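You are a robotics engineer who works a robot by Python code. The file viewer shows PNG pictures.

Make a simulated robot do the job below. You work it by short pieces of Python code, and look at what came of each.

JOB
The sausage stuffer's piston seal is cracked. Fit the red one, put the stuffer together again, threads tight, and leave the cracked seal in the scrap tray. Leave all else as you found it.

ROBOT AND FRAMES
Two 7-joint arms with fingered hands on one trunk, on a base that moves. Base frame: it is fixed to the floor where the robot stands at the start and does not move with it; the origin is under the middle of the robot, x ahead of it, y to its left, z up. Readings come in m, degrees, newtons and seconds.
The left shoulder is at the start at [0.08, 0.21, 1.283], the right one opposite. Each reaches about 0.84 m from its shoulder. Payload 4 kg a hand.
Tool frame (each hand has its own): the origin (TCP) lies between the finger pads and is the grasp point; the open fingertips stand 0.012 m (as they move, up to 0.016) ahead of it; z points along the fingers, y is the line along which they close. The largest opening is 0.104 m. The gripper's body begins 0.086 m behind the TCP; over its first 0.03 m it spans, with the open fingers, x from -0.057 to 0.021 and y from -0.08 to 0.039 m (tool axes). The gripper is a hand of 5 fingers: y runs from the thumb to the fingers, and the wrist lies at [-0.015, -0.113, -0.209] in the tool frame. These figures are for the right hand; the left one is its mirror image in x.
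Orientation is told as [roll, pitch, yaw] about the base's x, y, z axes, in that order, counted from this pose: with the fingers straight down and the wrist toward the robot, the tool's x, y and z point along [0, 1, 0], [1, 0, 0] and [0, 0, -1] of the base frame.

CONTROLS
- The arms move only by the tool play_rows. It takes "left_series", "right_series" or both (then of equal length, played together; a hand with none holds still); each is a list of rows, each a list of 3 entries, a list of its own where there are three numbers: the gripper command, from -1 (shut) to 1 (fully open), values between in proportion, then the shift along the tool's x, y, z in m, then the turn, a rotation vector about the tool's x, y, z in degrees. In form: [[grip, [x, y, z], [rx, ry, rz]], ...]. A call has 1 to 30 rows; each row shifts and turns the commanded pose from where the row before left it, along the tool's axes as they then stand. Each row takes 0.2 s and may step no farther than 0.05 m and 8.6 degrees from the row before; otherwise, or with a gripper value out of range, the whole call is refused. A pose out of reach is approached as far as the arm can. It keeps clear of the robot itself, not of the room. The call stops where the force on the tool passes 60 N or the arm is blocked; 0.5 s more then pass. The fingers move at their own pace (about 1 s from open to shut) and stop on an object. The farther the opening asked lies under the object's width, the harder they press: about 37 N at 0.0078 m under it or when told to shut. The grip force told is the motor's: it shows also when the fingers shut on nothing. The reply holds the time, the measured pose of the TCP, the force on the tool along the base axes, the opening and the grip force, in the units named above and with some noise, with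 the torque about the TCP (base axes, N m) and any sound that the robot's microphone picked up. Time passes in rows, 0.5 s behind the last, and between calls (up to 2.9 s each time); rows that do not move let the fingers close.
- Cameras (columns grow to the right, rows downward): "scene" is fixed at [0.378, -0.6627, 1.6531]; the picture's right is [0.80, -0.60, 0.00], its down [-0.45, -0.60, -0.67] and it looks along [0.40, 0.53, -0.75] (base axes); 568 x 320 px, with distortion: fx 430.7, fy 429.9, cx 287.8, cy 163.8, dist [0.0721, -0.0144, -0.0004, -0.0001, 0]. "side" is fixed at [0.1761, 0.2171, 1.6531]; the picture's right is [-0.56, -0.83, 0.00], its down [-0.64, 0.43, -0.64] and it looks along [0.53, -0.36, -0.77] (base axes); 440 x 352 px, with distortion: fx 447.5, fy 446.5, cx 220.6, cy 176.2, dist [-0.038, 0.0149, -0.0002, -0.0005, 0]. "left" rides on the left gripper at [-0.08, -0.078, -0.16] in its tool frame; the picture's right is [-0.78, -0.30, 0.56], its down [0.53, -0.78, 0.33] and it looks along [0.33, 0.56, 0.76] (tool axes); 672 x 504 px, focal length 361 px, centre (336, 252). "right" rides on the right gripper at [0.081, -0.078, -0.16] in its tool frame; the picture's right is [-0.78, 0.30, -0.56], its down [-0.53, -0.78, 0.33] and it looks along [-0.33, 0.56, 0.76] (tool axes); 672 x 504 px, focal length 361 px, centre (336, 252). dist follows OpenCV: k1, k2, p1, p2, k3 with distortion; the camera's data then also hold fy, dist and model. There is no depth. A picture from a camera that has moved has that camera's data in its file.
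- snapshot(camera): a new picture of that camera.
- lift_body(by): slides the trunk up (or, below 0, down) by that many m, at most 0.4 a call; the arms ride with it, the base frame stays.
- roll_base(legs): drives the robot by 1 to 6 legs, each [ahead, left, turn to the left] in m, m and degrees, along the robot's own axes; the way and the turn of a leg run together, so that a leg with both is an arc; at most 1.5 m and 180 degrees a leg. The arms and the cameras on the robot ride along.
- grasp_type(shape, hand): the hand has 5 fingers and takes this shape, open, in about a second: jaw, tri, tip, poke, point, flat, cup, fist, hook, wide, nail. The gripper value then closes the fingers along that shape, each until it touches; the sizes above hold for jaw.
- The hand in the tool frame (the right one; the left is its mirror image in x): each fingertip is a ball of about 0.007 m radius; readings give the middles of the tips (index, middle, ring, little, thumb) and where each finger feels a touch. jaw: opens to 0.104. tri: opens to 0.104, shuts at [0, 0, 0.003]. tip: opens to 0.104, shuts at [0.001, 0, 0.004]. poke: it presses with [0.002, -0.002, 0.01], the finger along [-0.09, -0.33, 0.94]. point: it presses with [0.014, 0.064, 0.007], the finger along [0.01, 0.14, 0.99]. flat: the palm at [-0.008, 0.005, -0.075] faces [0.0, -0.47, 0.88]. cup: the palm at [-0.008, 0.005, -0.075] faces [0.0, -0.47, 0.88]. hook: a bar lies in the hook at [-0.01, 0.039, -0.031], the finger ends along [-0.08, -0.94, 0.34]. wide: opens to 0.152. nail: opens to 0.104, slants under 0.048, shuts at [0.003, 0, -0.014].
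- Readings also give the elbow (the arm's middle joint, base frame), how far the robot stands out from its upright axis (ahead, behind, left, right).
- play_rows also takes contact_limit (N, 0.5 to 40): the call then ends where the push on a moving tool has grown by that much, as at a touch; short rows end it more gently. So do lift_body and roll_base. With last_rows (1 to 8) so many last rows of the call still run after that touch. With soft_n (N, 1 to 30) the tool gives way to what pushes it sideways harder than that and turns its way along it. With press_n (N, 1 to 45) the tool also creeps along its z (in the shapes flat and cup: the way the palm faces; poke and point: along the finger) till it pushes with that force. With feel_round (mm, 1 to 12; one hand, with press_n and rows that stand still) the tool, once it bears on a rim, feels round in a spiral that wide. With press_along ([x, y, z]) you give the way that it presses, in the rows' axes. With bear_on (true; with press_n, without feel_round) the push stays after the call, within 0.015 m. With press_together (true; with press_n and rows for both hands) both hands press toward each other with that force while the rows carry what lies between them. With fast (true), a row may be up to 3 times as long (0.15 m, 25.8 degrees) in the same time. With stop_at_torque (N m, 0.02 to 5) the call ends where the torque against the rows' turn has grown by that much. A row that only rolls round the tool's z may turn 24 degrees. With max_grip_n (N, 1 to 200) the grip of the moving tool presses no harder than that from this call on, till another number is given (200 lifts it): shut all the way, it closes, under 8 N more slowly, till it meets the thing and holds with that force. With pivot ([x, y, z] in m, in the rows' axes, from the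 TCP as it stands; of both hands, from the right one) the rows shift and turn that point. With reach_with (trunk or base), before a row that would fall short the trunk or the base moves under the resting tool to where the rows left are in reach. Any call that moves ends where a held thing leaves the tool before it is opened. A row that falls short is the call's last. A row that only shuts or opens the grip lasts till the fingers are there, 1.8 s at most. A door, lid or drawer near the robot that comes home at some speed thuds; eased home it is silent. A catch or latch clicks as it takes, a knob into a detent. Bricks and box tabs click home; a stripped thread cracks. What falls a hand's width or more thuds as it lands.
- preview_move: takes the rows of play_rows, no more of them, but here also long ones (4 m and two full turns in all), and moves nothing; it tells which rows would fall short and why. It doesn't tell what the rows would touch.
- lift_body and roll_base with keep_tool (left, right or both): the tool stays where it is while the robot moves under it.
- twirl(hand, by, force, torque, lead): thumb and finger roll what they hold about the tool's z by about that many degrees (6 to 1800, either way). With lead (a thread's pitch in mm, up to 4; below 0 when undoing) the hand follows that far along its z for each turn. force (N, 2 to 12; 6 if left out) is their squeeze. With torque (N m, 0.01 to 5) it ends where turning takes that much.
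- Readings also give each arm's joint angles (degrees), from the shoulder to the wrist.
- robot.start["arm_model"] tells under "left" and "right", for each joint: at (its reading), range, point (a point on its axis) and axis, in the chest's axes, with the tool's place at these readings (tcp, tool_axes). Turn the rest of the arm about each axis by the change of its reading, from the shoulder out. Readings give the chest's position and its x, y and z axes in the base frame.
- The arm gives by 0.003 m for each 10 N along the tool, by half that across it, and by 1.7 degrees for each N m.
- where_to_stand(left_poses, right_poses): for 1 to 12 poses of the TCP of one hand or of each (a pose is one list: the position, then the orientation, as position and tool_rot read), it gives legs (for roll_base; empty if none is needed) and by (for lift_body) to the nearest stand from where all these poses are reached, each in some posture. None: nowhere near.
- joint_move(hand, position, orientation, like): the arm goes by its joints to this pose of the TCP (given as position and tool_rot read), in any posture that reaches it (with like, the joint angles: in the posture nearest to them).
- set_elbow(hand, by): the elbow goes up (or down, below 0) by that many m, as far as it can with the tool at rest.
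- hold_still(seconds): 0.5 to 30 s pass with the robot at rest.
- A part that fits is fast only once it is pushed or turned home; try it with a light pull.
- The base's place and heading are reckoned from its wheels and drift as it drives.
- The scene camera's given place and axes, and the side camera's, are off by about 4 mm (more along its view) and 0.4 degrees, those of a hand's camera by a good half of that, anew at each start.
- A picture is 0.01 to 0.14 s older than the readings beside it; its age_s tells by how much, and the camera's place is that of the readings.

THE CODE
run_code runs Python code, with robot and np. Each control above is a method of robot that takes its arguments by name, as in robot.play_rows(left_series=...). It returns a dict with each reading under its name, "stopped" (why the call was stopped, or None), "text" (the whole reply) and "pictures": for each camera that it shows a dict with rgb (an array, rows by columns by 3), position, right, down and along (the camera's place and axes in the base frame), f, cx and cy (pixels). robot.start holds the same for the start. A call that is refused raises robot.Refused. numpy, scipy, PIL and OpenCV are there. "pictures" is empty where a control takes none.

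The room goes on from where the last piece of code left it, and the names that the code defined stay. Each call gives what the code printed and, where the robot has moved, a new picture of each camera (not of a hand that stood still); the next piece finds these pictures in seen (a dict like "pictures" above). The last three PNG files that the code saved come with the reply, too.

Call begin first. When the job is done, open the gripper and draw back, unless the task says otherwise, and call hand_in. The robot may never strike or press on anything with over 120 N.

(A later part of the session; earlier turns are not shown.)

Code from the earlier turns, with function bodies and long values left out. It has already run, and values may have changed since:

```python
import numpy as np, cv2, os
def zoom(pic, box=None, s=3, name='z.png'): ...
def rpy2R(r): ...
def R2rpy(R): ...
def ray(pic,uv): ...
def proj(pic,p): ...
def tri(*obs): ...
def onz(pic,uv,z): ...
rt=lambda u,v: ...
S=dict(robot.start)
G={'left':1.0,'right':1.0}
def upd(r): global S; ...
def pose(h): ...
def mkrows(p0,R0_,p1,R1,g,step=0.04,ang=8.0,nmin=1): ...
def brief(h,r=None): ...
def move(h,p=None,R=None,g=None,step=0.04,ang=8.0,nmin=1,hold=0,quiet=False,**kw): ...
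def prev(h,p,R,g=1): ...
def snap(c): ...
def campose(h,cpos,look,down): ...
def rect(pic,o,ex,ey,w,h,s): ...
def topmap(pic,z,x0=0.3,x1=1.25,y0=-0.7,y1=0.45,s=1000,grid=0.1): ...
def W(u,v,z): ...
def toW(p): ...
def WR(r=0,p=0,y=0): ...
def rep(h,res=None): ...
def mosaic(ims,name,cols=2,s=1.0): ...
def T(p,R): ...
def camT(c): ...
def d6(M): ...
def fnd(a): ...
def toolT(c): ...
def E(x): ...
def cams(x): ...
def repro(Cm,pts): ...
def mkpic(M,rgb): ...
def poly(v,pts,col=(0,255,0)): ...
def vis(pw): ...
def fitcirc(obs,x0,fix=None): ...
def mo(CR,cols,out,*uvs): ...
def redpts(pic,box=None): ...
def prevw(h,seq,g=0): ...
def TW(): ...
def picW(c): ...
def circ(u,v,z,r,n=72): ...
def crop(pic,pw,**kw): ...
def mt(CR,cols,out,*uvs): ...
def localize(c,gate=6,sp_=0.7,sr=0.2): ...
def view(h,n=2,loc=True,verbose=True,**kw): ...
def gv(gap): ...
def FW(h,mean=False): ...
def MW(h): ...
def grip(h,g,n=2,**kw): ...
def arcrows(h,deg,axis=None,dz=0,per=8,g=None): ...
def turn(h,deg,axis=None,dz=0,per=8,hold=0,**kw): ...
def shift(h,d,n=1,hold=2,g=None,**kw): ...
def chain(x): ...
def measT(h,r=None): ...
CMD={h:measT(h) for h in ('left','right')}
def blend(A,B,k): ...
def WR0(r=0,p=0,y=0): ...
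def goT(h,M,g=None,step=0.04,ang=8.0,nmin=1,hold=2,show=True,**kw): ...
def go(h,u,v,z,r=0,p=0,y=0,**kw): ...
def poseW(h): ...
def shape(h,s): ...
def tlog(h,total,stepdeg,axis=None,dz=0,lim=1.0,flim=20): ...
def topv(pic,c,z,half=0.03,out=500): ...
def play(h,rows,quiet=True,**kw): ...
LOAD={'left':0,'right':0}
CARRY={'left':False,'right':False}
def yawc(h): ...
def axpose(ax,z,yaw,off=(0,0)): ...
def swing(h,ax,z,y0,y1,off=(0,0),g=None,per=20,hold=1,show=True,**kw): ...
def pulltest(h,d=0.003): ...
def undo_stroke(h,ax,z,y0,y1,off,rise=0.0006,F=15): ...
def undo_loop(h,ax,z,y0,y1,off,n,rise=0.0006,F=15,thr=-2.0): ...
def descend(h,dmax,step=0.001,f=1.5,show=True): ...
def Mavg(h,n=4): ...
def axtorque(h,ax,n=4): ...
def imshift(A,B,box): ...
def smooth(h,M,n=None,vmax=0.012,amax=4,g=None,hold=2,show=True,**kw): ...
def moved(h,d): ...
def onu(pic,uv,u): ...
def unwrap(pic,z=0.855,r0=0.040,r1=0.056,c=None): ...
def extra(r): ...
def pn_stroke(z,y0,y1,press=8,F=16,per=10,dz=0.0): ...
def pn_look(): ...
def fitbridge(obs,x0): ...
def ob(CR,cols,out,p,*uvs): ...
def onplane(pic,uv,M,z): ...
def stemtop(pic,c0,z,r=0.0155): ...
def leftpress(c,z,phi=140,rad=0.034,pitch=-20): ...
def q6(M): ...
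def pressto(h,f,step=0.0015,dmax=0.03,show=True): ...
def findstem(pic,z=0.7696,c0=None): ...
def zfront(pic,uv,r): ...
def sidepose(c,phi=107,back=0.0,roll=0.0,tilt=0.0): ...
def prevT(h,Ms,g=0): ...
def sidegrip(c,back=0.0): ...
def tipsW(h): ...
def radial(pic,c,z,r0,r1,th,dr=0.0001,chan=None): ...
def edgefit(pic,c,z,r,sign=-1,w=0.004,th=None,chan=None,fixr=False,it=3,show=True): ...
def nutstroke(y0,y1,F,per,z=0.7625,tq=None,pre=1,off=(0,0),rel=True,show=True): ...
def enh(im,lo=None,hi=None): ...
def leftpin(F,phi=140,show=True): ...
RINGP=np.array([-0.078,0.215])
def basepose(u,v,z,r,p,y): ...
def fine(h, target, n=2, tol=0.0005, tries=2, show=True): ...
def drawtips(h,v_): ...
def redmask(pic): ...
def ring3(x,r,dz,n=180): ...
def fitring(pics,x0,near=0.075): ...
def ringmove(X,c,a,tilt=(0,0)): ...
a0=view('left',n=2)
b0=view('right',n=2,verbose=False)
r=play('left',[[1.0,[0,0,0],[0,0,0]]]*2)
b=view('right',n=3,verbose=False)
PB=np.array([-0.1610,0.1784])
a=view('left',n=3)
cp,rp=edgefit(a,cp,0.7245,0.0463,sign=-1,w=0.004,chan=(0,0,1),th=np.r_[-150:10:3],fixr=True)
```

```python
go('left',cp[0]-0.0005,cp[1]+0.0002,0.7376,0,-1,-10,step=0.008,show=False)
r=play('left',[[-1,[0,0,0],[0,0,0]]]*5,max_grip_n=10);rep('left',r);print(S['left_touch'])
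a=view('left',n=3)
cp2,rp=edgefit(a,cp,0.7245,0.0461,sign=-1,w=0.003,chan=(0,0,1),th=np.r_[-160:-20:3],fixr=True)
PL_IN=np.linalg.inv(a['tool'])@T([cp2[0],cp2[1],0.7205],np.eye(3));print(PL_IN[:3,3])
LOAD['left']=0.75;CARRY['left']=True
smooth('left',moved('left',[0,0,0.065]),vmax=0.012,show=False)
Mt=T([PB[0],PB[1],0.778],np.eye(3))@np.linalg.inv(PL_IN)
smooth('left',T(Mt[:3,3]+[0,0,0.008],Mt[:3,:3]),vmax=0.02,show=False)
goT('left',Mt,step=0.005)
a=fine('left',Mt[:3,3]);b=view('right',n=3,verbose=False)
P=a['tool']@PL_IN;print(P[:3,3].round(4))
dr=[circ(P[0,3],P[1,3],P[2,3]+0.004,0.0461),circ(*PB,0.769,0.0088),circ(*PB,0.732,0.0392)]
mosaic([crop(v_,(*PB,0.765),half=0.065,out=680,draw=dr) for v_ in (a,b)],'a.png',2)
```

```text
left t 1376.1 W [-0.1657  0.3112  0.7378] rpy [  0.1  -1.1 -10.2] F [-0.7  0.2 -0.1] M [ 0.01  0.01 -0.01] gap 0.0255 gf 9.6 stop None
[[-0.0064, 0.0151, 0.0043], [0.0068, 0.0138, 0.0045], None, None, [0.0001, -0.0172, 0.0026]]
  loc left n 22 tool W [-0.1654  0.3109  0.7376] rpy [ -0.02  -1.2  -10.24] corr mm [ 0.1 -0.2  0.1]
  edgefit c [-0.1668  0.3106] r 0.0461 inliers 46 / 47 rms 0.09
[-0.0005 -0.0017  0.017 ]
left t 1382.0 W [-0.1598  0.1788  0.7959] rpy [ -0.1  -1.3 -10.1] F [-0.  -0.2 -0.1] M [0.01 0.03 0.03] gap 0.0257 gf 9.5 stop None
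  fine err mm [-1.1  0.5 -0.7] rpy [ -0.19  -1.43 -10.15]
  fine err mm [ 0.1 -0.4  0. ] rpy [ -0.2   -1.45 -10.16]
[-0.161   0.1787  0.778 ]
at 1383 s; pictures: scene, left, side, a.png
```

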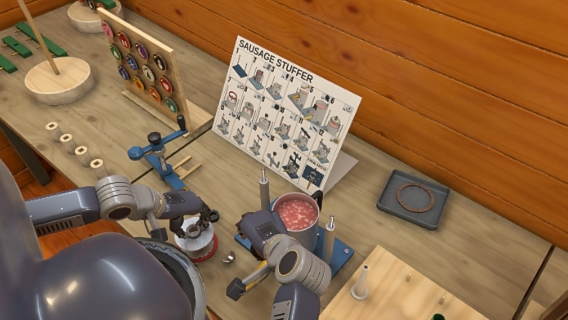

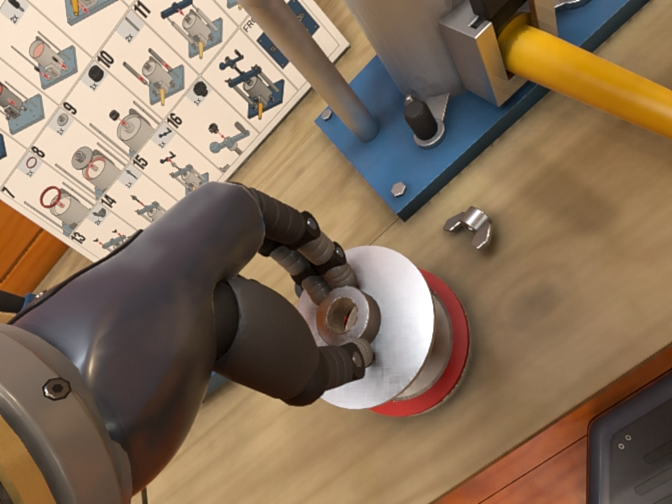

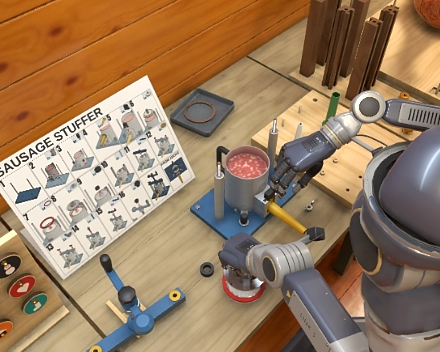

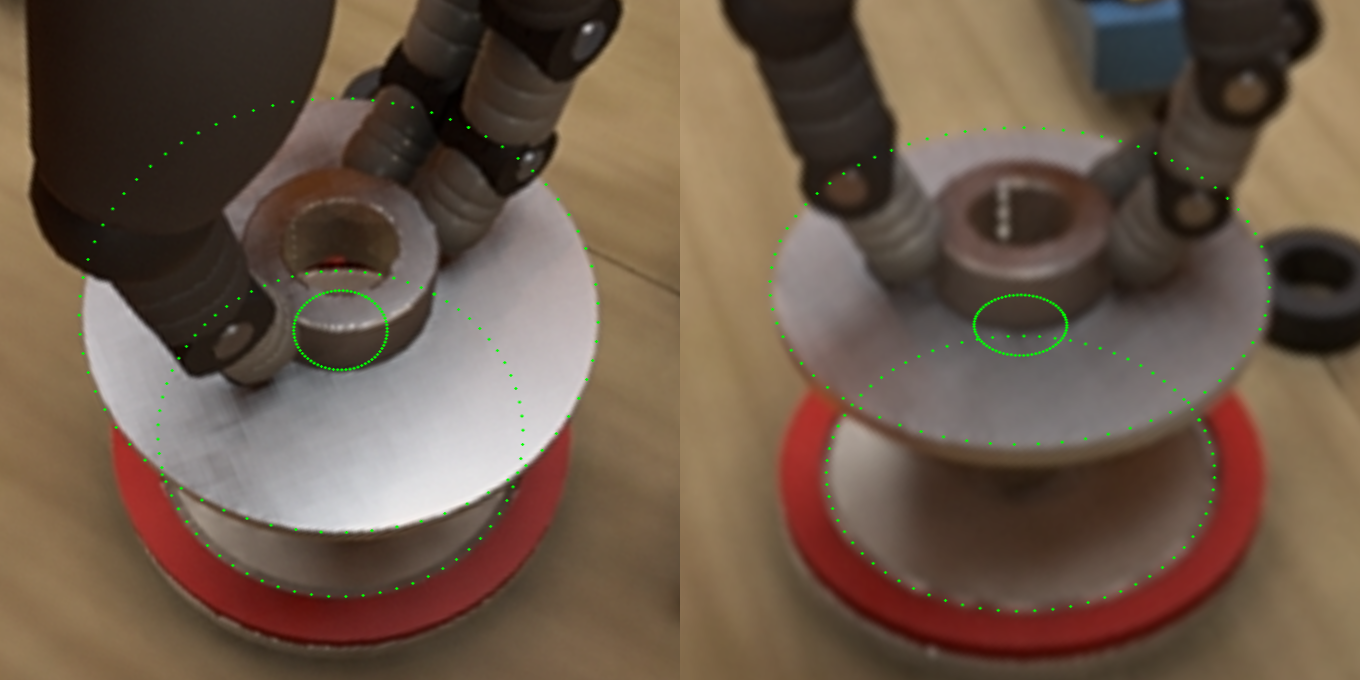

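```python
def lower(h,dz,step=0.002,lim=3,hold=2,show=True):
    p,R=poseW(h);n=int(np.ceil(dz/step));d=[float(x) for x in R.T@np.array([0,0,-dz/n])]
    r=play(h,[[G[h],d,[0,0,0]]]*n+[[G[h],[0,0,0],[0,0,0]]]*hold,contact_limit=lim)
    if show: rep(h,r)
    return r
r=lower('left',0.018)
if not r['stopped']: r=lower('left',0.025,step=0.003)
if not r['stopped']: descend('left',0.007,step=0.001,f=1.5)
a=view('left',n=2);b=view('right',n=2,verbose=False)
print((a['tool']@PL_IN)[:3,3].round(4))
mosaic([crop(v_,(*PB,0.745),half=0.06,out=680) for v_ in (a,b)],'a.png',2)
```

```text
left t 1384.9 W [-0.1597  0.18    0.776 ] rpy [ -0.1  -1.4 -10.1] F [ 0.3  1.  -1.7] M [ 0.01 -0.   -0.03] gap 0.0257 gf 10.3 stop None
left t 1387.3 W [-0.1594  0.1795  0.7523] rpy [ -0.1  -1.5 -10.1] F [-0.3 -1.7 -0.7] M [-0.02 -0.01 -0.03] gap 0.0258 gf 10.3 stop None
  z cmd 0.7507 meas 0.7505 [-0.2 -0.1  0.5]
  z cmd 0.7497 meas 0.7505 [-0.4 -0.7  1.3]
  loc left n 73 tool W [-0.1604  0.1792  0.7509] rpy [ -0.2   -1.42 -10.18] corr mm [ 0.3 -0.1  0.1]
[-0.1618  0.1788  0.7339]
at 1389 s; pictures: scene, left, side, a.png
```

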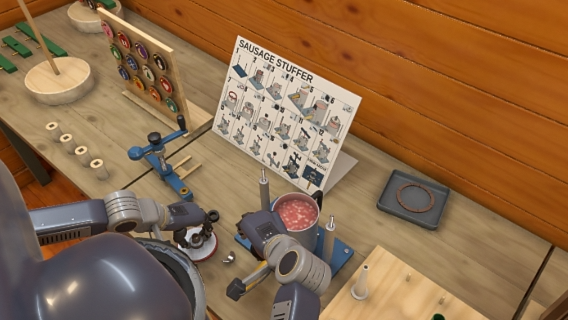

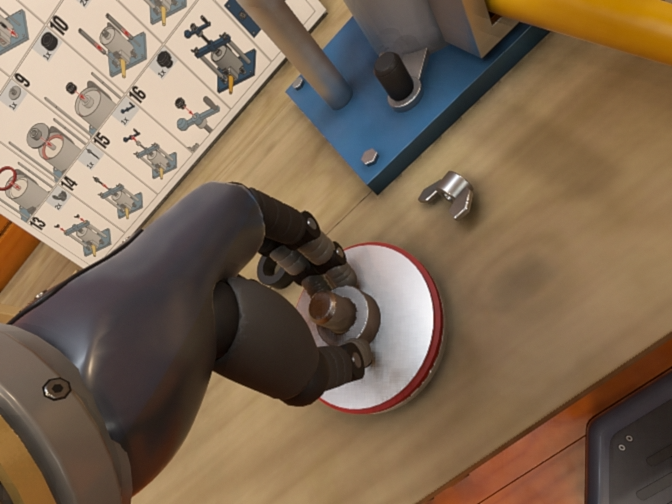

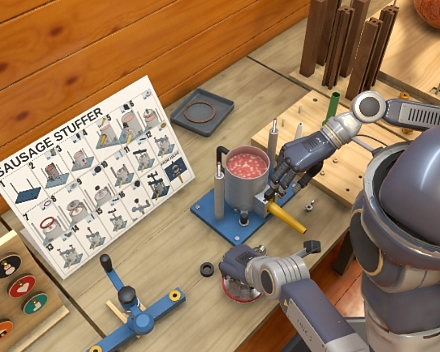

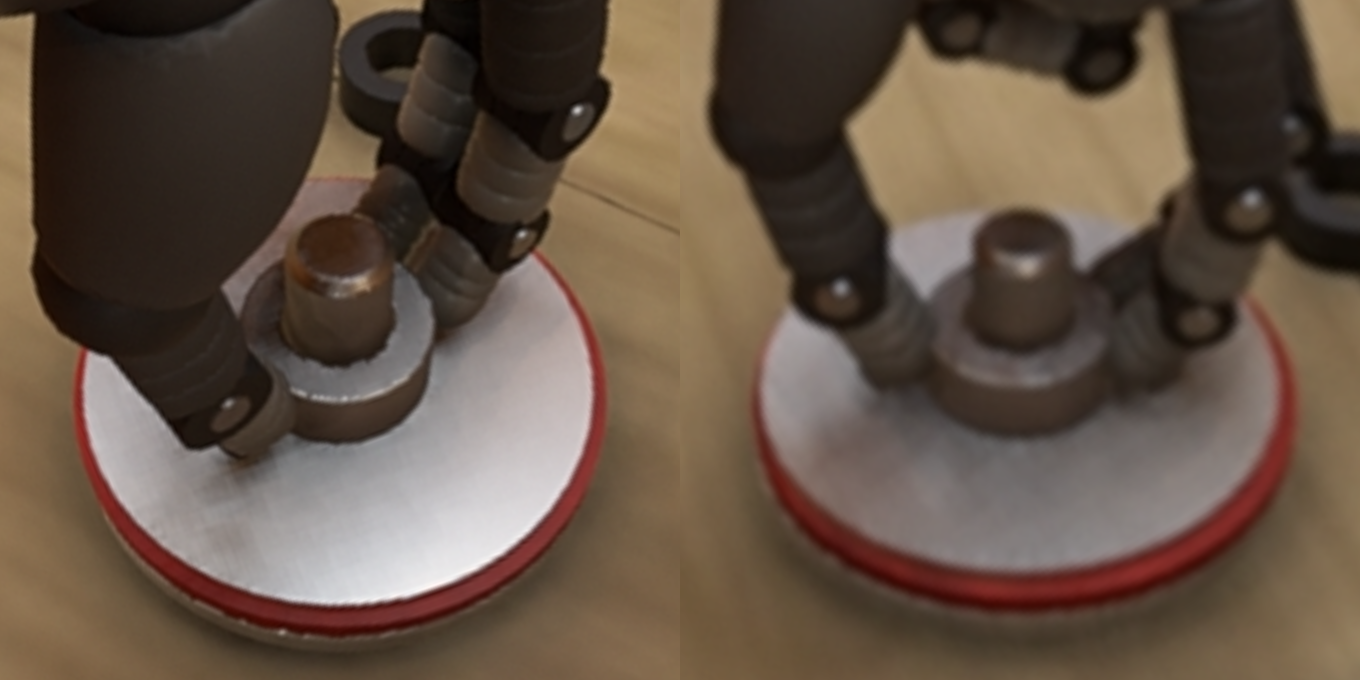

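```python
play('left',[[gv(0.048),[0,0,0],[0,0,0]]]*2);LOAD['left']=0;CARRY['left']=False
shift('left',[0,0,0.04],n=5,hold=2)
a=view('left',n=4);b=view('right',n=4,verbose=False)
for z in (0.735,0.736,0.737):
    print(z);edgefit(a,PB,z,0.0461,sign=-1,w=0.002,chan=(0,0,1),th=np.r_[0:360:3]);edgefit(b,PB,z,0.0461,sign=-1,w=0.002,chan=(0,0,1),th=np.r_[0:360:3])
ck,rk=edgefit(a,RINGP,0.7335,0.0155,sign=1,w=0.003,th=np.r_[-30:120:5],fixr=True)
mosaic([crop(v_,(*PB,0.745),half=0.06,out=680,draw=[circ(*PB,0.75,0.0165),circ(*PB,0.769,0.0088)]) for v_ in (a,b)],'a.png',2)
```

```text
left t 1392.4 W [-0.1596  0.1801  0.7891] rpy [  0.   -1.4 -10.1] F [ 0.  -0.3 -0.6] M [ 0.01  0.03 -0.03] gap 0.0471 gf 0.0 stop None
  loc left n 97 tool W [-0.1596  0.1787  0.7897] rpy [ -0.18  -1.37 -10.09] corr mm [ 0.1 -0.1 -0.3]
0.735
  edgefit c [-0.16    0.1791] r 0.0465 inliers 105 / 120 rms 0.11
  edgefit c [-0.1609  0.1799] r 0.0464 inliers 104 / 120 rms 0.18
0.736
  edgefit c [-0.1604  0.1788] r 0.0463 inliers 105 / 120 rms 0.11
  edgefit c [-0.1612  0.1789] r 0.0462 inliers 104 / 120 rms 0.18
0.737
  edgefit c [-0.1609  0.1785] r 0.0461 inliers 104 / 120 rms 0.1
  edgefit c [-0.1615  0.1779] r 0.0461 inliers 104 / 120 rms 0.18
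  edgefit c [-0.0783  0.2143] r 0.0155 inliers 21 / 30 rms 0.17
at 1392 s; pictures: scene, left, side, a.png
```

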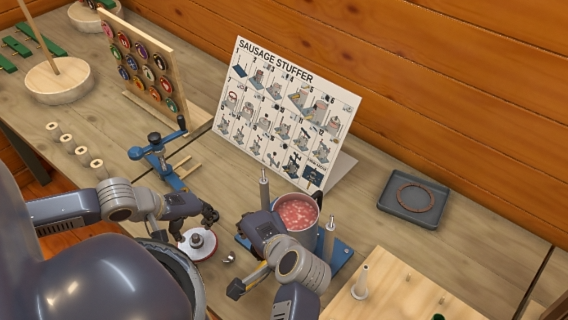

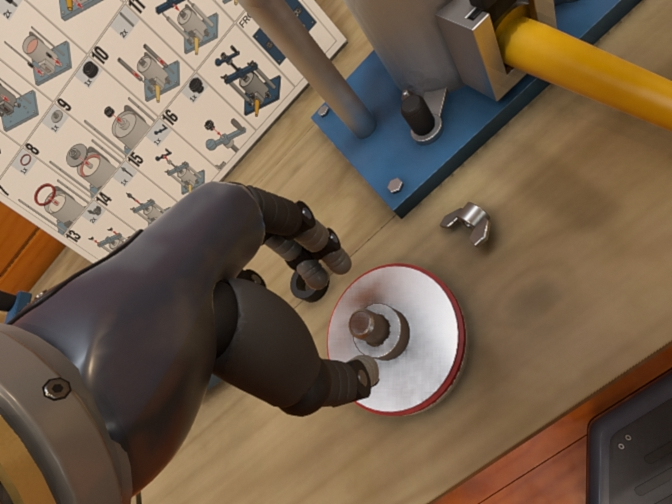

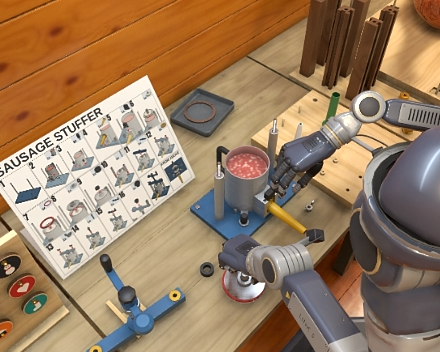

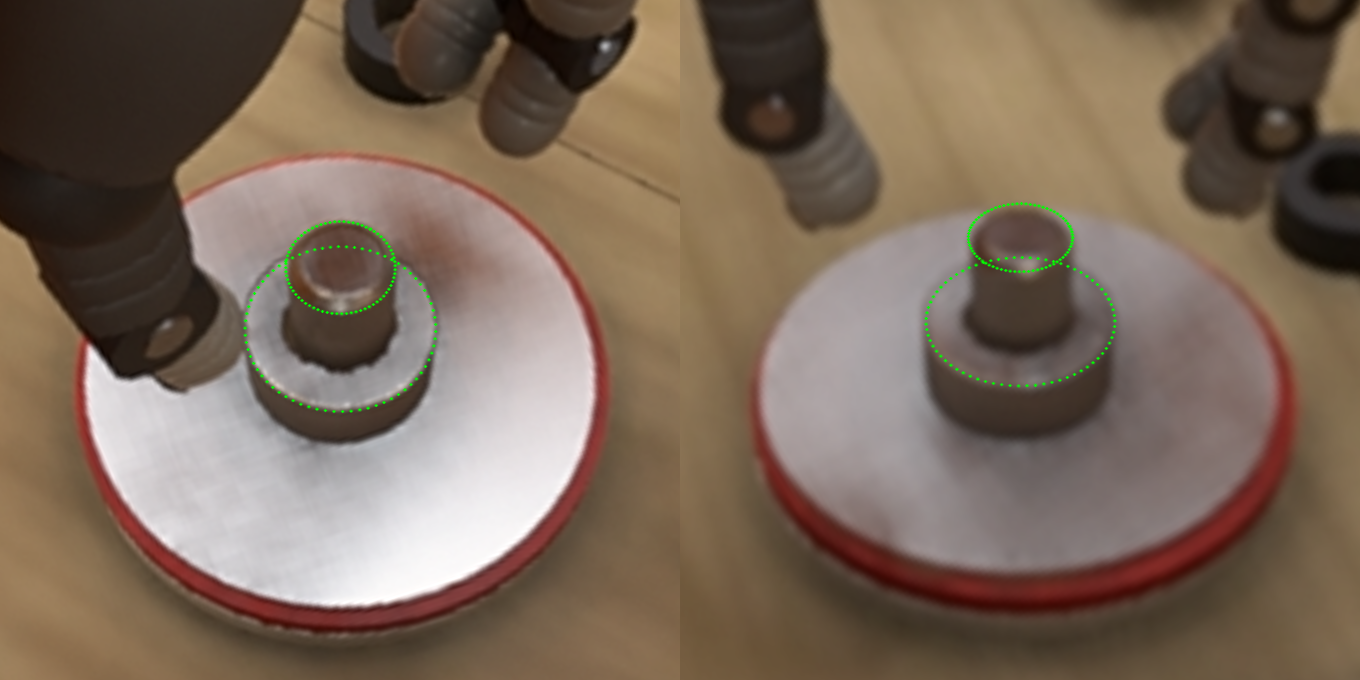

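```python
ck=np.array([-0.078,0.2145])
go('left',ck[0],ck[1],0.79,0,-1,-15,g=gv(0.045),step=0.025,show=False)
go('left',ck[0],ck[1],0.752,0,-1,-15,step=0.012,show=False)
a=view('left',n=3)
ck,rk=edgefit(a,ck,0.7335,0.0155,sign=1,w=0.003,th=np.r_[-50:110:5],fixr=True)
go('left',ck[0]+0.0005,ck[1],0.7335,0,-1,-15,step=0.006,show=False)
a=fine('left',[ck[0]+0.001,ck[1],0.7325],tries=1)
r=play('left',[[-1,[0,0,0],[0,0,0]]]*5,max_grip_n=12);rep('left',r);print(S['left_touch'])
a0=view('left',n=3)
ck2,rk=edgefit(a0,ck,0.7335,0.0155,sign=1,w=0.002,th=np.r_[40:130:4,-70:-40:4],fixr=True)
mosaic([crop(a0,(*ck,0.73),half=0.03,out=680,draw=[circ(*ck2,0.7335,0.0155),circ(*ck2,0.7335,0.0095)])],'a.png',1)
```

```text
loc left n 69 tool W [-0.0774  0.2138  0.752 ] rpy [ -0.15  -0.89 -15.02] corr mm [ 0.6 -0.5  0.2]
  edgefit c [-0.0777  0.2143] r 0.0155 inliers 32 / 32 rms 0.16
  fine err mm [ 0.5  1.  -1.8] rpy [ -0.17  -0.83 -15.03]
  fine err mm [-0.8 -0.3  0. ] rpy [ -0.12  -0.97 -14.96]
left t 1399.0 W [-0.0767  0.2166  0.7314] rpy [ -0.1  -0.7 -15. ] F [-0.8  0.3  1.4] M [-0.01  0.06  0.03] gap 0.0198 gf 12.0 stop None
[[-0.0082, 0.0129, 0.0035], [0.0069, 0.0106, 0.0027], None, None, [-0.0011, -0.0172, 0.0035]]
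  loc left n 55 tool W [-0.0761  0.2146  0.7327] rpy [ -0.09  -0.85 -14.97] corr mm [ 0.4 -0.4  0.4]
  edgefit c [-0.0782  0.2144] r 0.0155 inliers 25 / 31 rms 0.14
at 1399 s; pictures: scene, left, side, a.png
```

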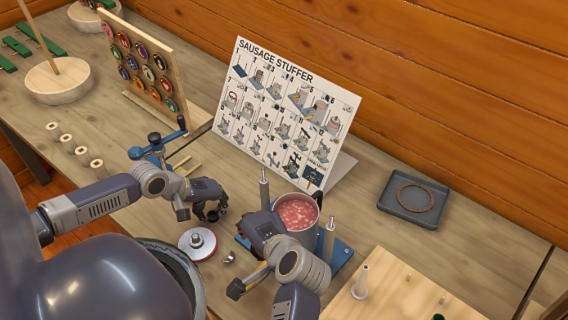

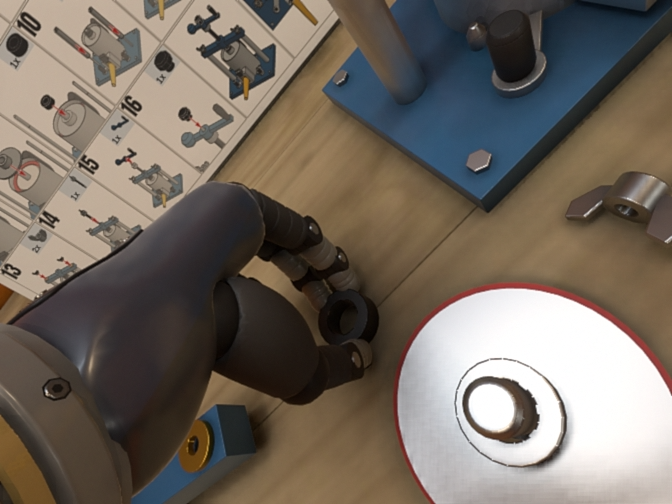

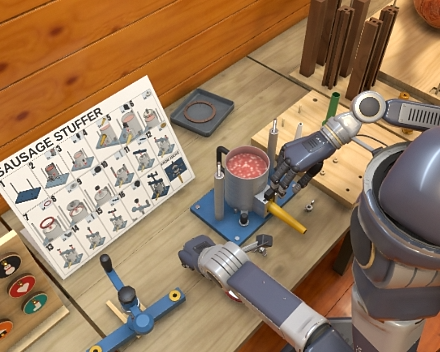

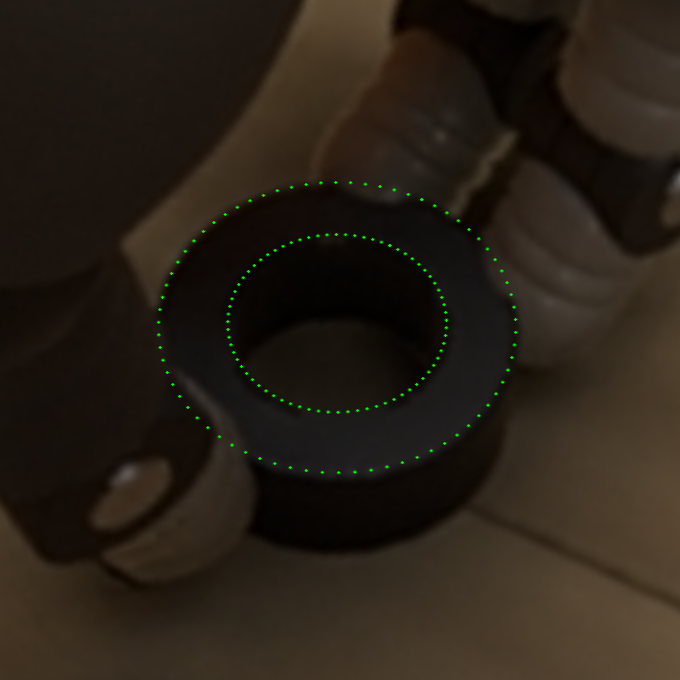

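```python
K_IN=np.linalg.inv(a0['tool'])@T([ck2[0],ck2[1],0.7205],np.eye(3));print(K_IN[:3,3])
CARRY['left']=True
smooth('left',moved('left',[0,0,0.065]),vmax=0.012,show=False,max_grip_n=9)
Mt=T([PB[0],PB[1],0.774],np.eye(3))@np.linalg.inv(K_IN)
smooth('left',T(Mt[:3,3]+[0,0,0.010],Mt[:3,:3]),vmax=0.02,show=False)
goT('left',Mt,step=0.005)
a=fine('left',Mt[:3,3]);b=view('right',n=3,verbose=False)
P=a['tool']@K_IN;print(P[:3,3].round(4))
dr=[circ(P[0,3],P[1,3],P[2,3]+0.013,0.0155),circ(*PB,0.769,0.0088),circ(*PB,0.75,0.0165)]
mosaic([crop(v_,(*PB,0.77),half=0.04,out=680,draw=dr) for v_ in (a,b)],'a.png',2)
```

```text
[-0.0007 -0.0021  0.0122]
left t 1404.5 W [-0.1589  0.1787  0.7858] rpy [  0.   -0.9 -15. ] F [-0.1  0.   0.3] M [ 0.02 -0.   -0.01] gap 0.0202 gf 9.2 stop None
  fine err mm [ 0.1  0.6 -0.1] rpy [ -0.11  -0.94 -15.  ]
  fine err mm [-0.4 -0.2  0.9] rpy [ -0.01  -0.99 -14.96]
  fine err mm [ 0.1  0.1 -0.8] rpy [ -0.14  -0.96 -15.05]
[-0.1611  0.1782  0.7748]
at 1406 s; pictures: scene, left, side, a.png
```

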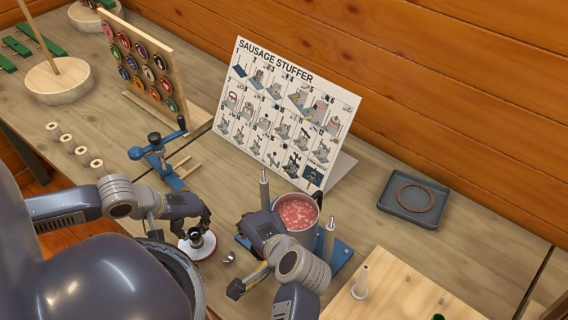

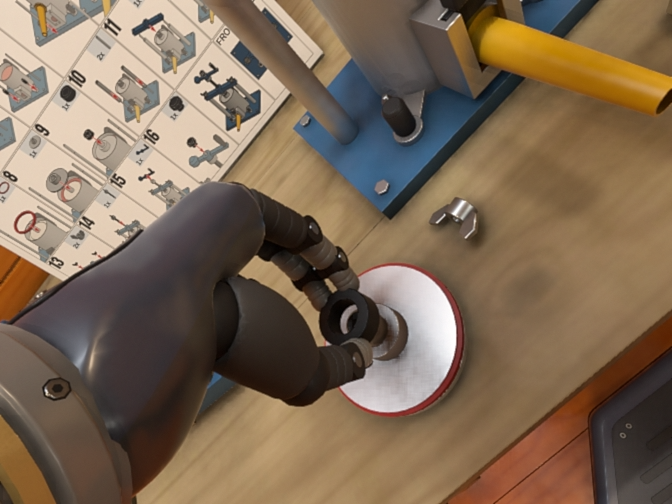

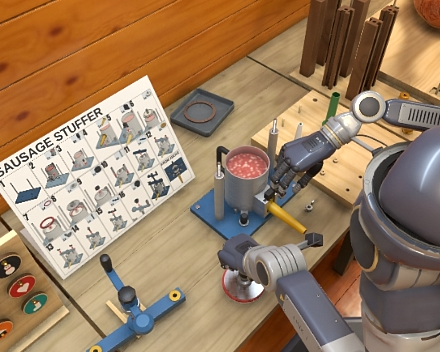

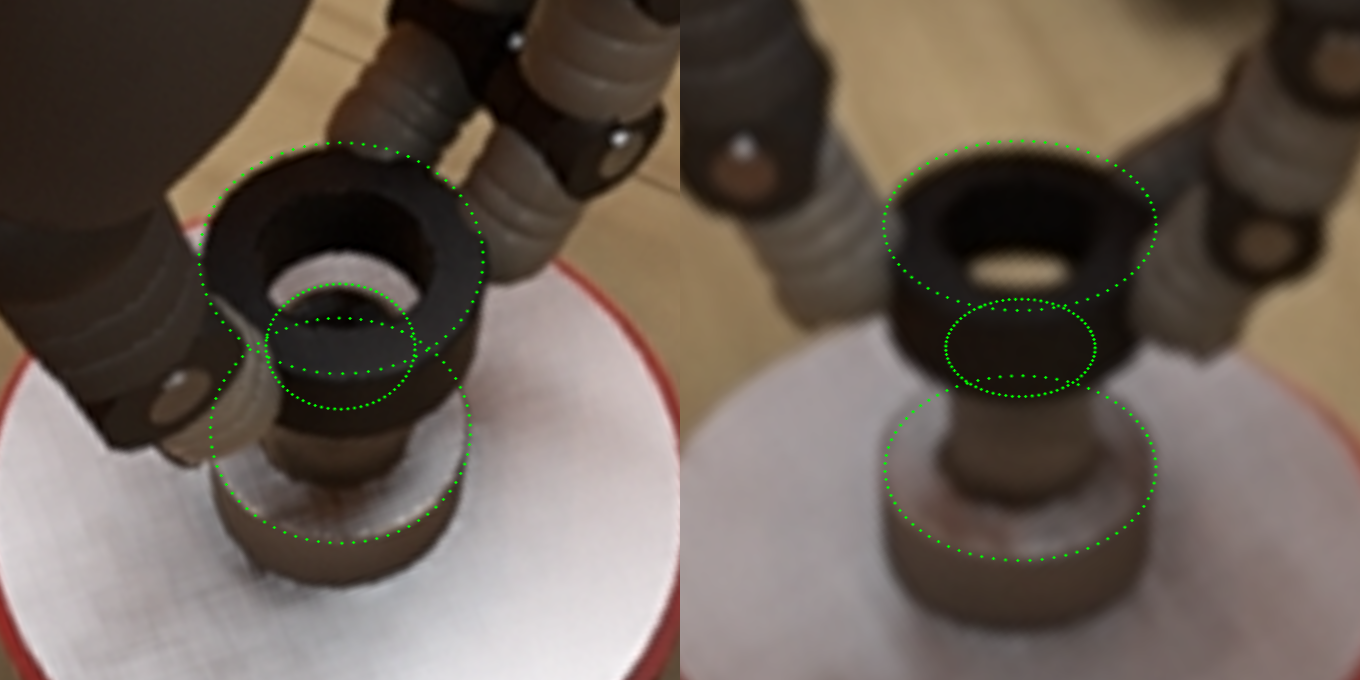

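```python
r=lower('left',0.016)
play('left',[[-1,[0,0,0],[0,0,0]]],max_grip_n=16)
p,R=poseW('left');d=[float(x) for x in R.T@np.array([0,0,-0.0012])]
for k in range(14):
    r=play('left',[[-1,d,[0,0,0]]]+[[-1,[0,0,0],[0,0,0]]]*2);F=FW('left',True)
    print('cmd %.4f meas %.4f'%(CMD['left'][2,3],measT('left',r)[2,3]),F.round(1),[l for l in r['text'].split('\n') if 'heard' in l],S['stopped'] or '')
    if F[2]>12 or r['stopped']: break
a=view('left',n=2);b=view('right',n=2,verbose=False)
dr=[circ(*PB,0.764,0.0155),circ(*PB,0.769,0.0088)]
mosaic([crop(v_,(*PB,0.757),half=0.04,out=680,draw=dr) for v_ in (a,b)],'a.png',2)
```

```text
left t 1407.9 W [-0.158   0.1792  0.7708] rpy [  0.   -0.9 -15. ] F [0.2 1.1 0. ] M [-0.01  0.03  0.02] gap 0.0194 gf 9.4 stop None
cmd 0.7698 meas 0.7704 [0.3 0.6 0.3] [] 
cmd 0.7687 meas 0.7689 [0.  0.1 0.1] [] 
cmd 0.7673 meas 0.7668 [-0.6 -0.1 -0.6] [] 
cmd 0.7661 meas 0.7662 [-0.5  0.2 -0.5] [] 
cmd 0.7649 meas 0.7647 [ 0.2 -0.1 -0.1] [] 
cmd 0.7638 meas 0.7643 [ 0.3  0.2 -0. ] [] 
cmd 0.7626 meas 0.7646 [-0.8  0.8  3. ] ['heard: snap'] 
cmd 0.7614 meas 0.7644 [-0.7  0.8  4.5] [] 
cmd 0.7602 meas 0.7642 [-0.5  0.9  6.6] [] 
cmd 0.7590 meas 0.7626 [-0.5  1.6  8.6] [] 
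cmd 0.7578 meas 0.7624 [-0.9  1.9 10.4] [] 
cmd 0.7566 meas 0.7622 [-1.8  2.1 12.2] [] 
  loc left n 86 tool W [-0.1577  0.1778  0.7625] rpy [ -0.17  -1.36 -14.92] corr mm [ 0.3 -0.2  0.1]
at 1418 s; pictures: scene, left, side, a.png
```

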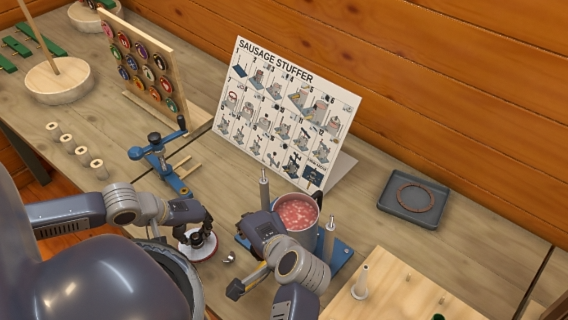

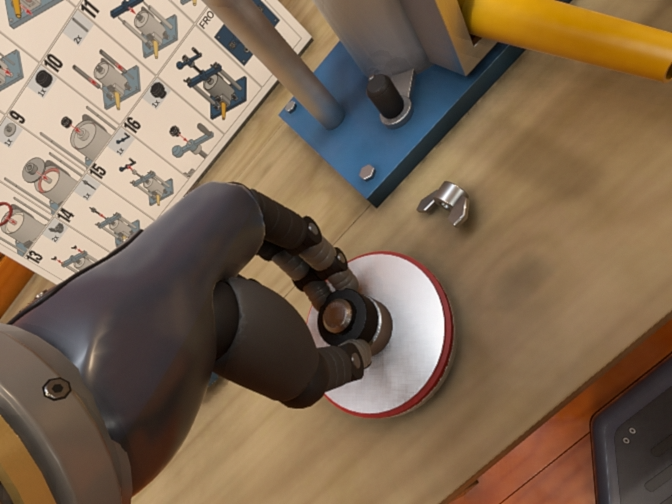

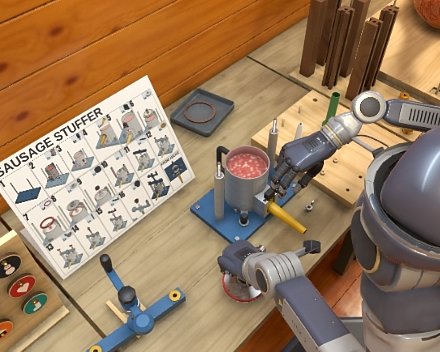

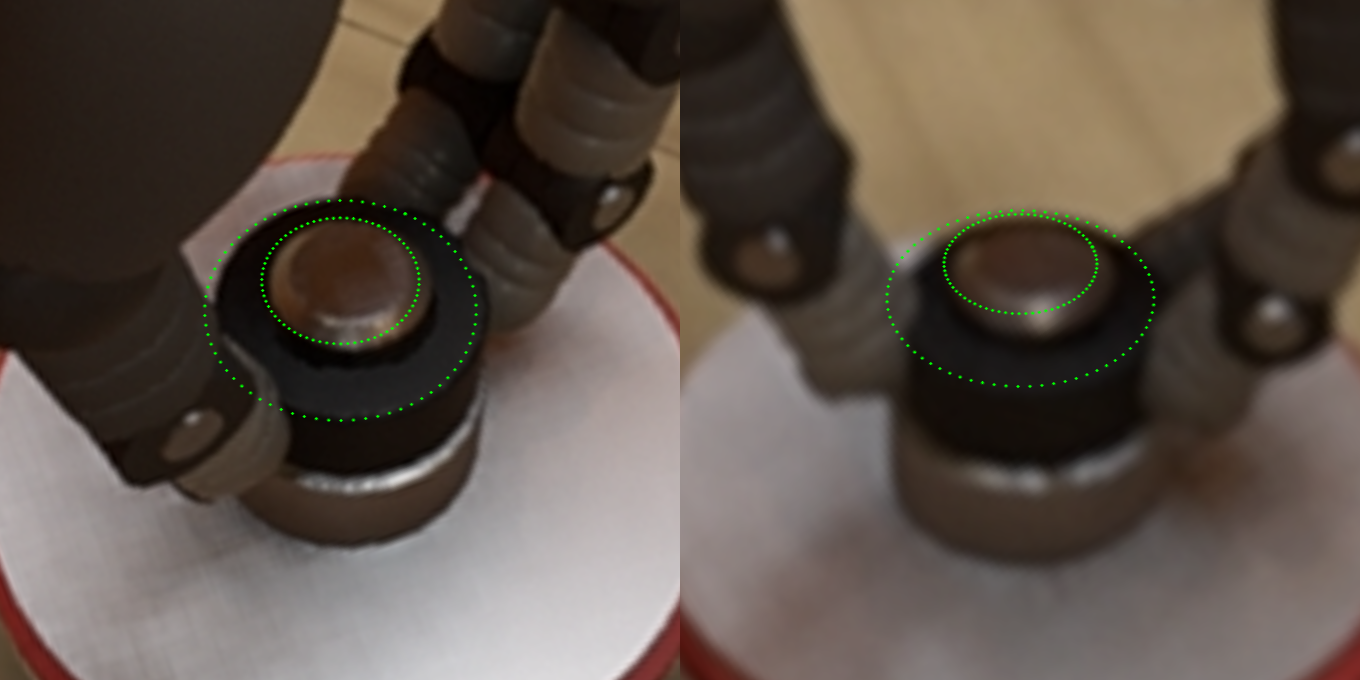

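```python
shift('left',[0,0,0.0055],n=2,hold=1)
play('left',[[gv(0.04),[0,0,0],[0,0,0]]]*2)
shift('left',[0,0,0.03],n=3,hold=2)
a=view('left',n=4);b=view('right',n=4,verbose=False)
cpl,_=edgefit(a,PB,0.736,0.0462,sign=-1,w=0.002,chan=(0,0,1),th=np.r_[0:360:3],fixr=True)
ckp,_=edgefit(a,PB,0.764,0.0155,sign=1,w=0.002,th=np.r_[-60:120:4],fixr=True)
cse,rse=edgefit(a,PB,0.732,0.0492,sign=1,w=0.0015,chan=(-0.5,1,0),th=np.r_[-70:130:3],fixr=True)
mosaic([crop(v_,(*PB,0.745),half=0.06,out=680,draw=[circ(*cse,0.732,0.0492)]) for v_ in (a,b)],'a.png',2)
prevw('left',[(-0.16,0.178,0.98,0,-1,-15),(-0.10,0.03,0.98,0,-1,-10),(0,0,0.98,0,-1,-10),(0,0,0.88,0,-1,-10)])
```

```text
left t 1418.4 W [-0.1583  0.1783  0.7631] rpy [ -0.   -1.1 -14.9] F [-0.   0.9  2.7] M [-0.01 -0.02  0.02] gap 0.0209 gf 16.3 stop None
left t 1421.1 W [-0.1591  0.1797  0.7929] rpy [  0.   -0.8 -14.9] F [-0.  -0.1  0. ] M [-0.02 -0.03  0.02] gap 0.0413 gf 0.1 stop None
  loc left n 114 tool W [-0.158   0.1788  0.7924] rpy [ -0.09  -0.89 -14.98] corr mm [ 0.4  0.  -0.3]
  edgefit c [-0.1603  0.1777] r 0.0462 inliers 105 / 120 rms 0.1
  edgefit c [-0.1597  0.1776] r 0.0155 inliers 44 / 45 rms 0.13
  edgefit c [-0.1588  0.1783] r 0.0492 inliers 54 / 67 rms 0.12
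[1, 2, 3, 4] every row is in reach
left fingertips at the last pose, as now bent (base frame): [[0.749, -0.226, 0.876], [0.748, -0.208, 0.876], [0.712, -0.193, 0.934], [0.711, -0.182, 0.941], [0.693, -0.219, 0.876]]
at 1421 s; pictures: scene, left, side, a.png
```

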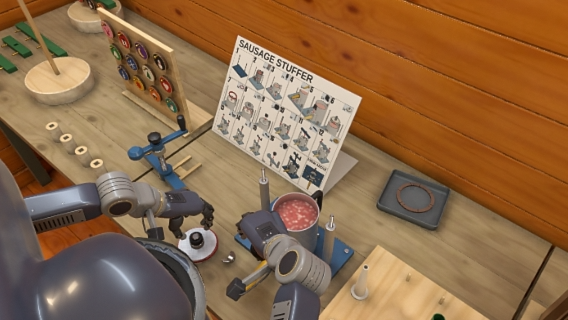

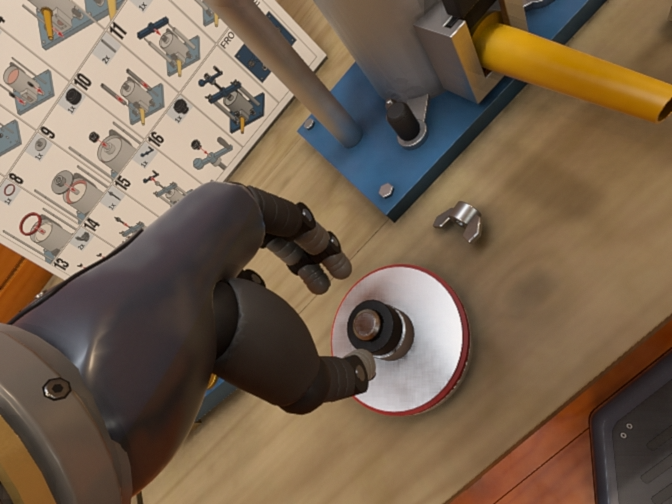

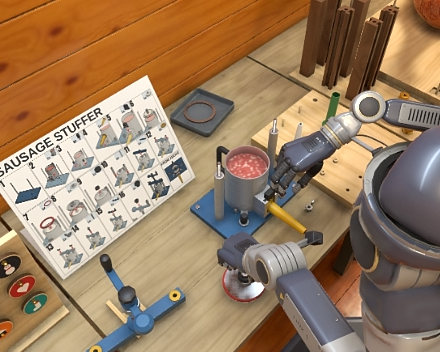

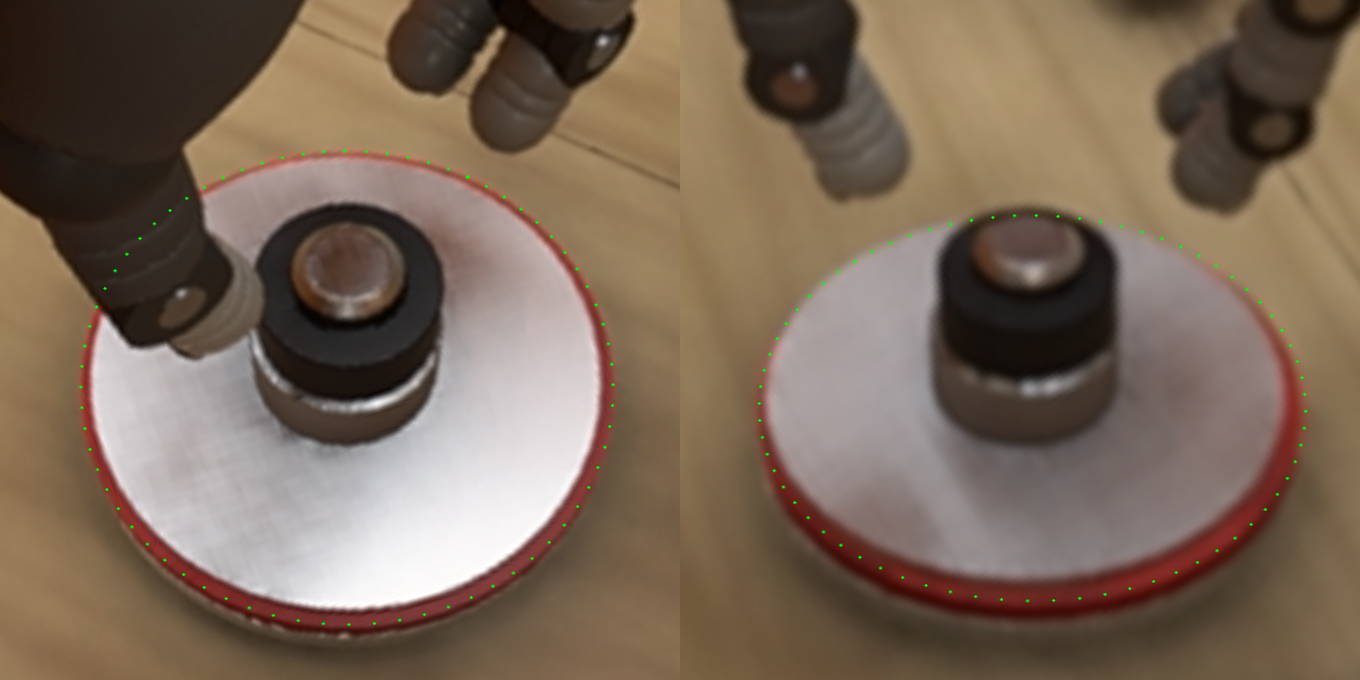

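```python
go('right',-0.15,-0.05,0.97,0,-20,65,show=False)
go('right',-0.13,-0.23,0.97,0,-20,55,show=False)
go('left',ckp[0]+0.0008,ckp[1]+0.0005,0.7625,0,-1,-12,step=0.008,show=False)
a=fine('left',[ckp[0]+0.0012,ckp[1]+0.0002,0.7618],tries=1)
r=play('left',[[-1,[0,0,0],[0,0,0]]]*5,max_grip_n=13);rep('left',r);print(S['left_touch'])
a0=view('left',n=3)
cpl2,_=edgefit(a0,cpl,0.736,0.0462,sign=-1,w=0.002,chan=(0,0,1),th=np.r_[-170:-20:3],fixr=True)
cm=cpl2+(0.7*cse+0.3*ckp-cpl)
P_IN=np.linalg.inv(a0['tool'])@T([cm[0],cm[1],0.7205],np.eye(3));PP_IN=np.linalg.inv(a0['tool'])@T([cpl2[0],cpl2[1],0.736],np.eye(3));print(P_IN[:3,3])
p,R=poseW('left');up=[float(x) for x in R.T@np.array([0,0,0.001])]
LOAD['left']=2.4
r=play('left',[[-1,up,[0,0,0]]]*8+[[-1,[0,0,0],[0,0,0]]]*4);rep('left',r);print(FW('left',True).round(2))
a=view('left',n=2);P=a['tool']@PP_IN
mosaic([crop(a,P[:3,3],half=0.06,out=680,draw=[circ(*P[:3,3],0.0462)])],'a.png',1)
```

```text
fine err mm [ 0.9  1.6 -1.4] rpy [  0.17  -1.1  -12.1 ]
  fine err mm [-0.6 -0.9  0.5] rpy [  0.22  -1.14 -12.1 ]
left t 1429.0 W [-0.1579  0.1801  0.7614] rpy [  0.3  -1.2 -11.9] F [-0.6  0.5  0.8] M [-0.   -0.01 -0.03] gap 0.0217 gf 10.4 stop None
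[[-0.0073, 0.0119, 0.004], [0.0063, 0.0094, 0.0054], None, None, [-0.0016, -0.0173, 0.0023]]
  loc left n 77 tool W [-0.1579  0.1785  0.7615] rpy [  0.21  -1.17 -12.09] corr mm [-0.  -0.6 -0.1]
  edgefit c [-0.1604  0.1775] r 0.0462 inliers 50 / 50 rms 0.05
[-0.001 -0.002  0.041]
left t 1431.6 W [-0.1585  0.1794  0.7685] rpy [  0.3  -1.2 -11.9] F [ 0.3 -0.3 -2.7] M [-0.01  0.01  0.  ] gap 0.022 gf 13.1 stop None
[-0.53  0.26 -2.34]
  loc left n 83 tool W [-0.1581  0.1789  0.7689] rpy [  0.22  -1.19 -12.14] corr mm [ 0.5 -0.3  0.1]
at 1432 s; pictures: scene, right, left, side, a.png
```

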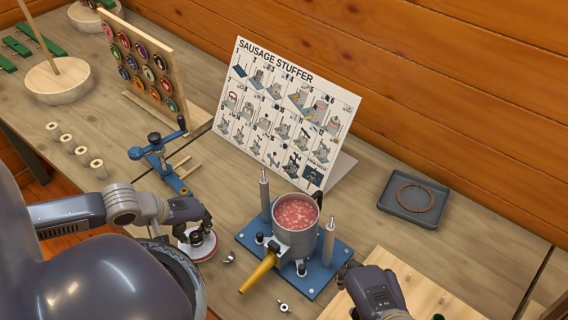

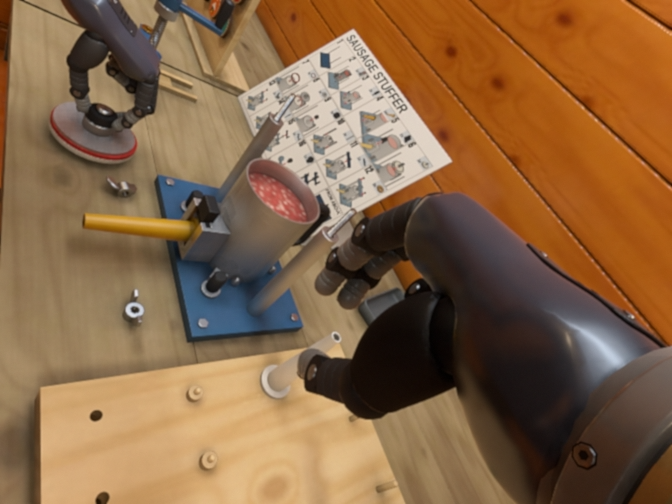

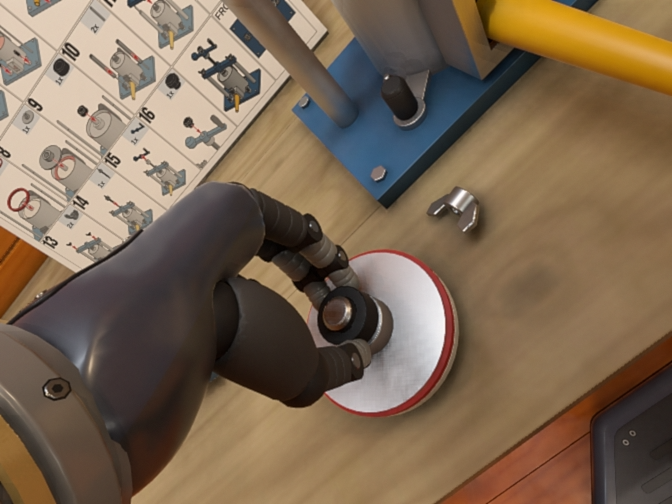

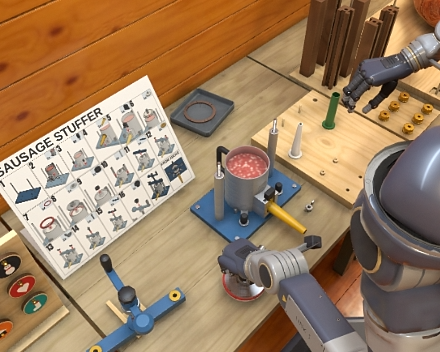

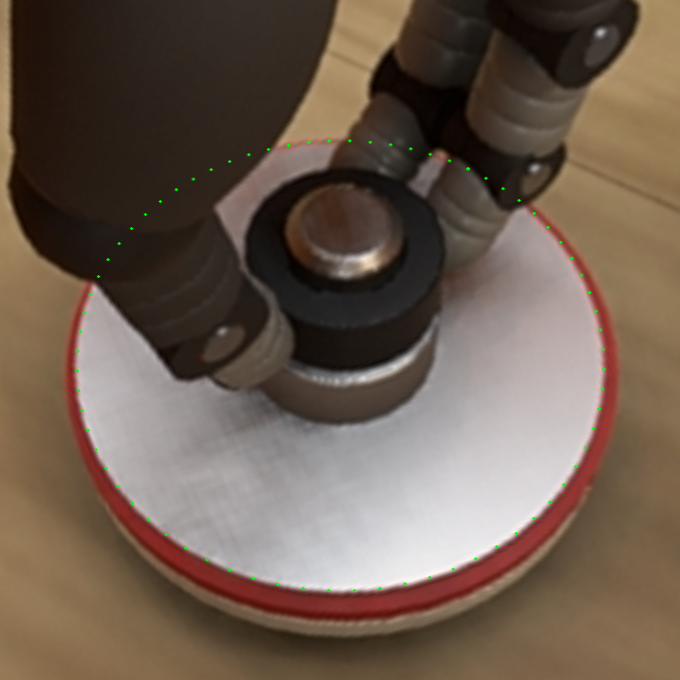

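```python
R0=CMD['left'][:3,:3].copy()
smooth('left',T([-0.158,0.179,0.93],R0),vmax=0.016,show=False)
smooth('left',T([-0.135,0.01,0.93],R0),vmax=0.02,show=False)
PC=np.array([-0.0003,0.0])
Mt=T([PC[0],PC[1],0.874],np.eye(3))@np.linalg.inv(P_IN)
smooth('left',T(Mt[:3,3]+[0,0,0.014],Mt[:3,:3]),vmax=0.016,show=False)
a=view('left',n=2)
goT('left',Mt,step=0.004)
a=fine('left',Mt[:3,3],tol=0.0004);b=view('right',n=3)
P=a['tool']@PP_IN;Q=a['tool']@P_IN;print(Q[:3,3].round(4))
dr=[circ(*P[:3,3],0.0462),circ(*PC,0.866,0.050),circ(*PC,0.866,0.053)]
mosaic([crop(v_,(*PC,0.875),half=0.065,out=680,draw=dr) for v_ in (a,b)]+[crop(v_,(*PC,0.875),half=0.065,out=680) for v_ in (a,b)],'a.png',2)
```

```text
(rebased by [ 3.5  7.9  1.2 -0.9 -0.3  8.9] )
   (rebased by [25.2 -6.8  1.4  0.2  0.   0.1] )
  loc left n 110 tool W [0.     0.0261 0.9275] rpy [ 0.09  1.04 11.42] corr mm [0.4 0.  0.1]
   (rebased by [1.9 6.1 0.4 0.1 0.  0.1] )
left t 1445.0 W [0.0074 0.0012 0.9147] rpy [ 0.1  0.  -0.3] F [ 0.2 -1.2 -2.8] M [0.04 0.02 0.04] gap 0.0203 gf 13.1 stop None
  fine err mm [-6.2  0.3  0.6] rpy [ 0.18  1.09 11.51]
  loc right n 41 tool W [-0.1304 -0.2295  0.9688] rpy [ -4.08 -18.6   67.63] corr mm [ 0.4  0.1 -0. ]
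[ 0.0052 -0.0006  0.8734]
at 1445 s; pictures: scene, left, side, a.png
```

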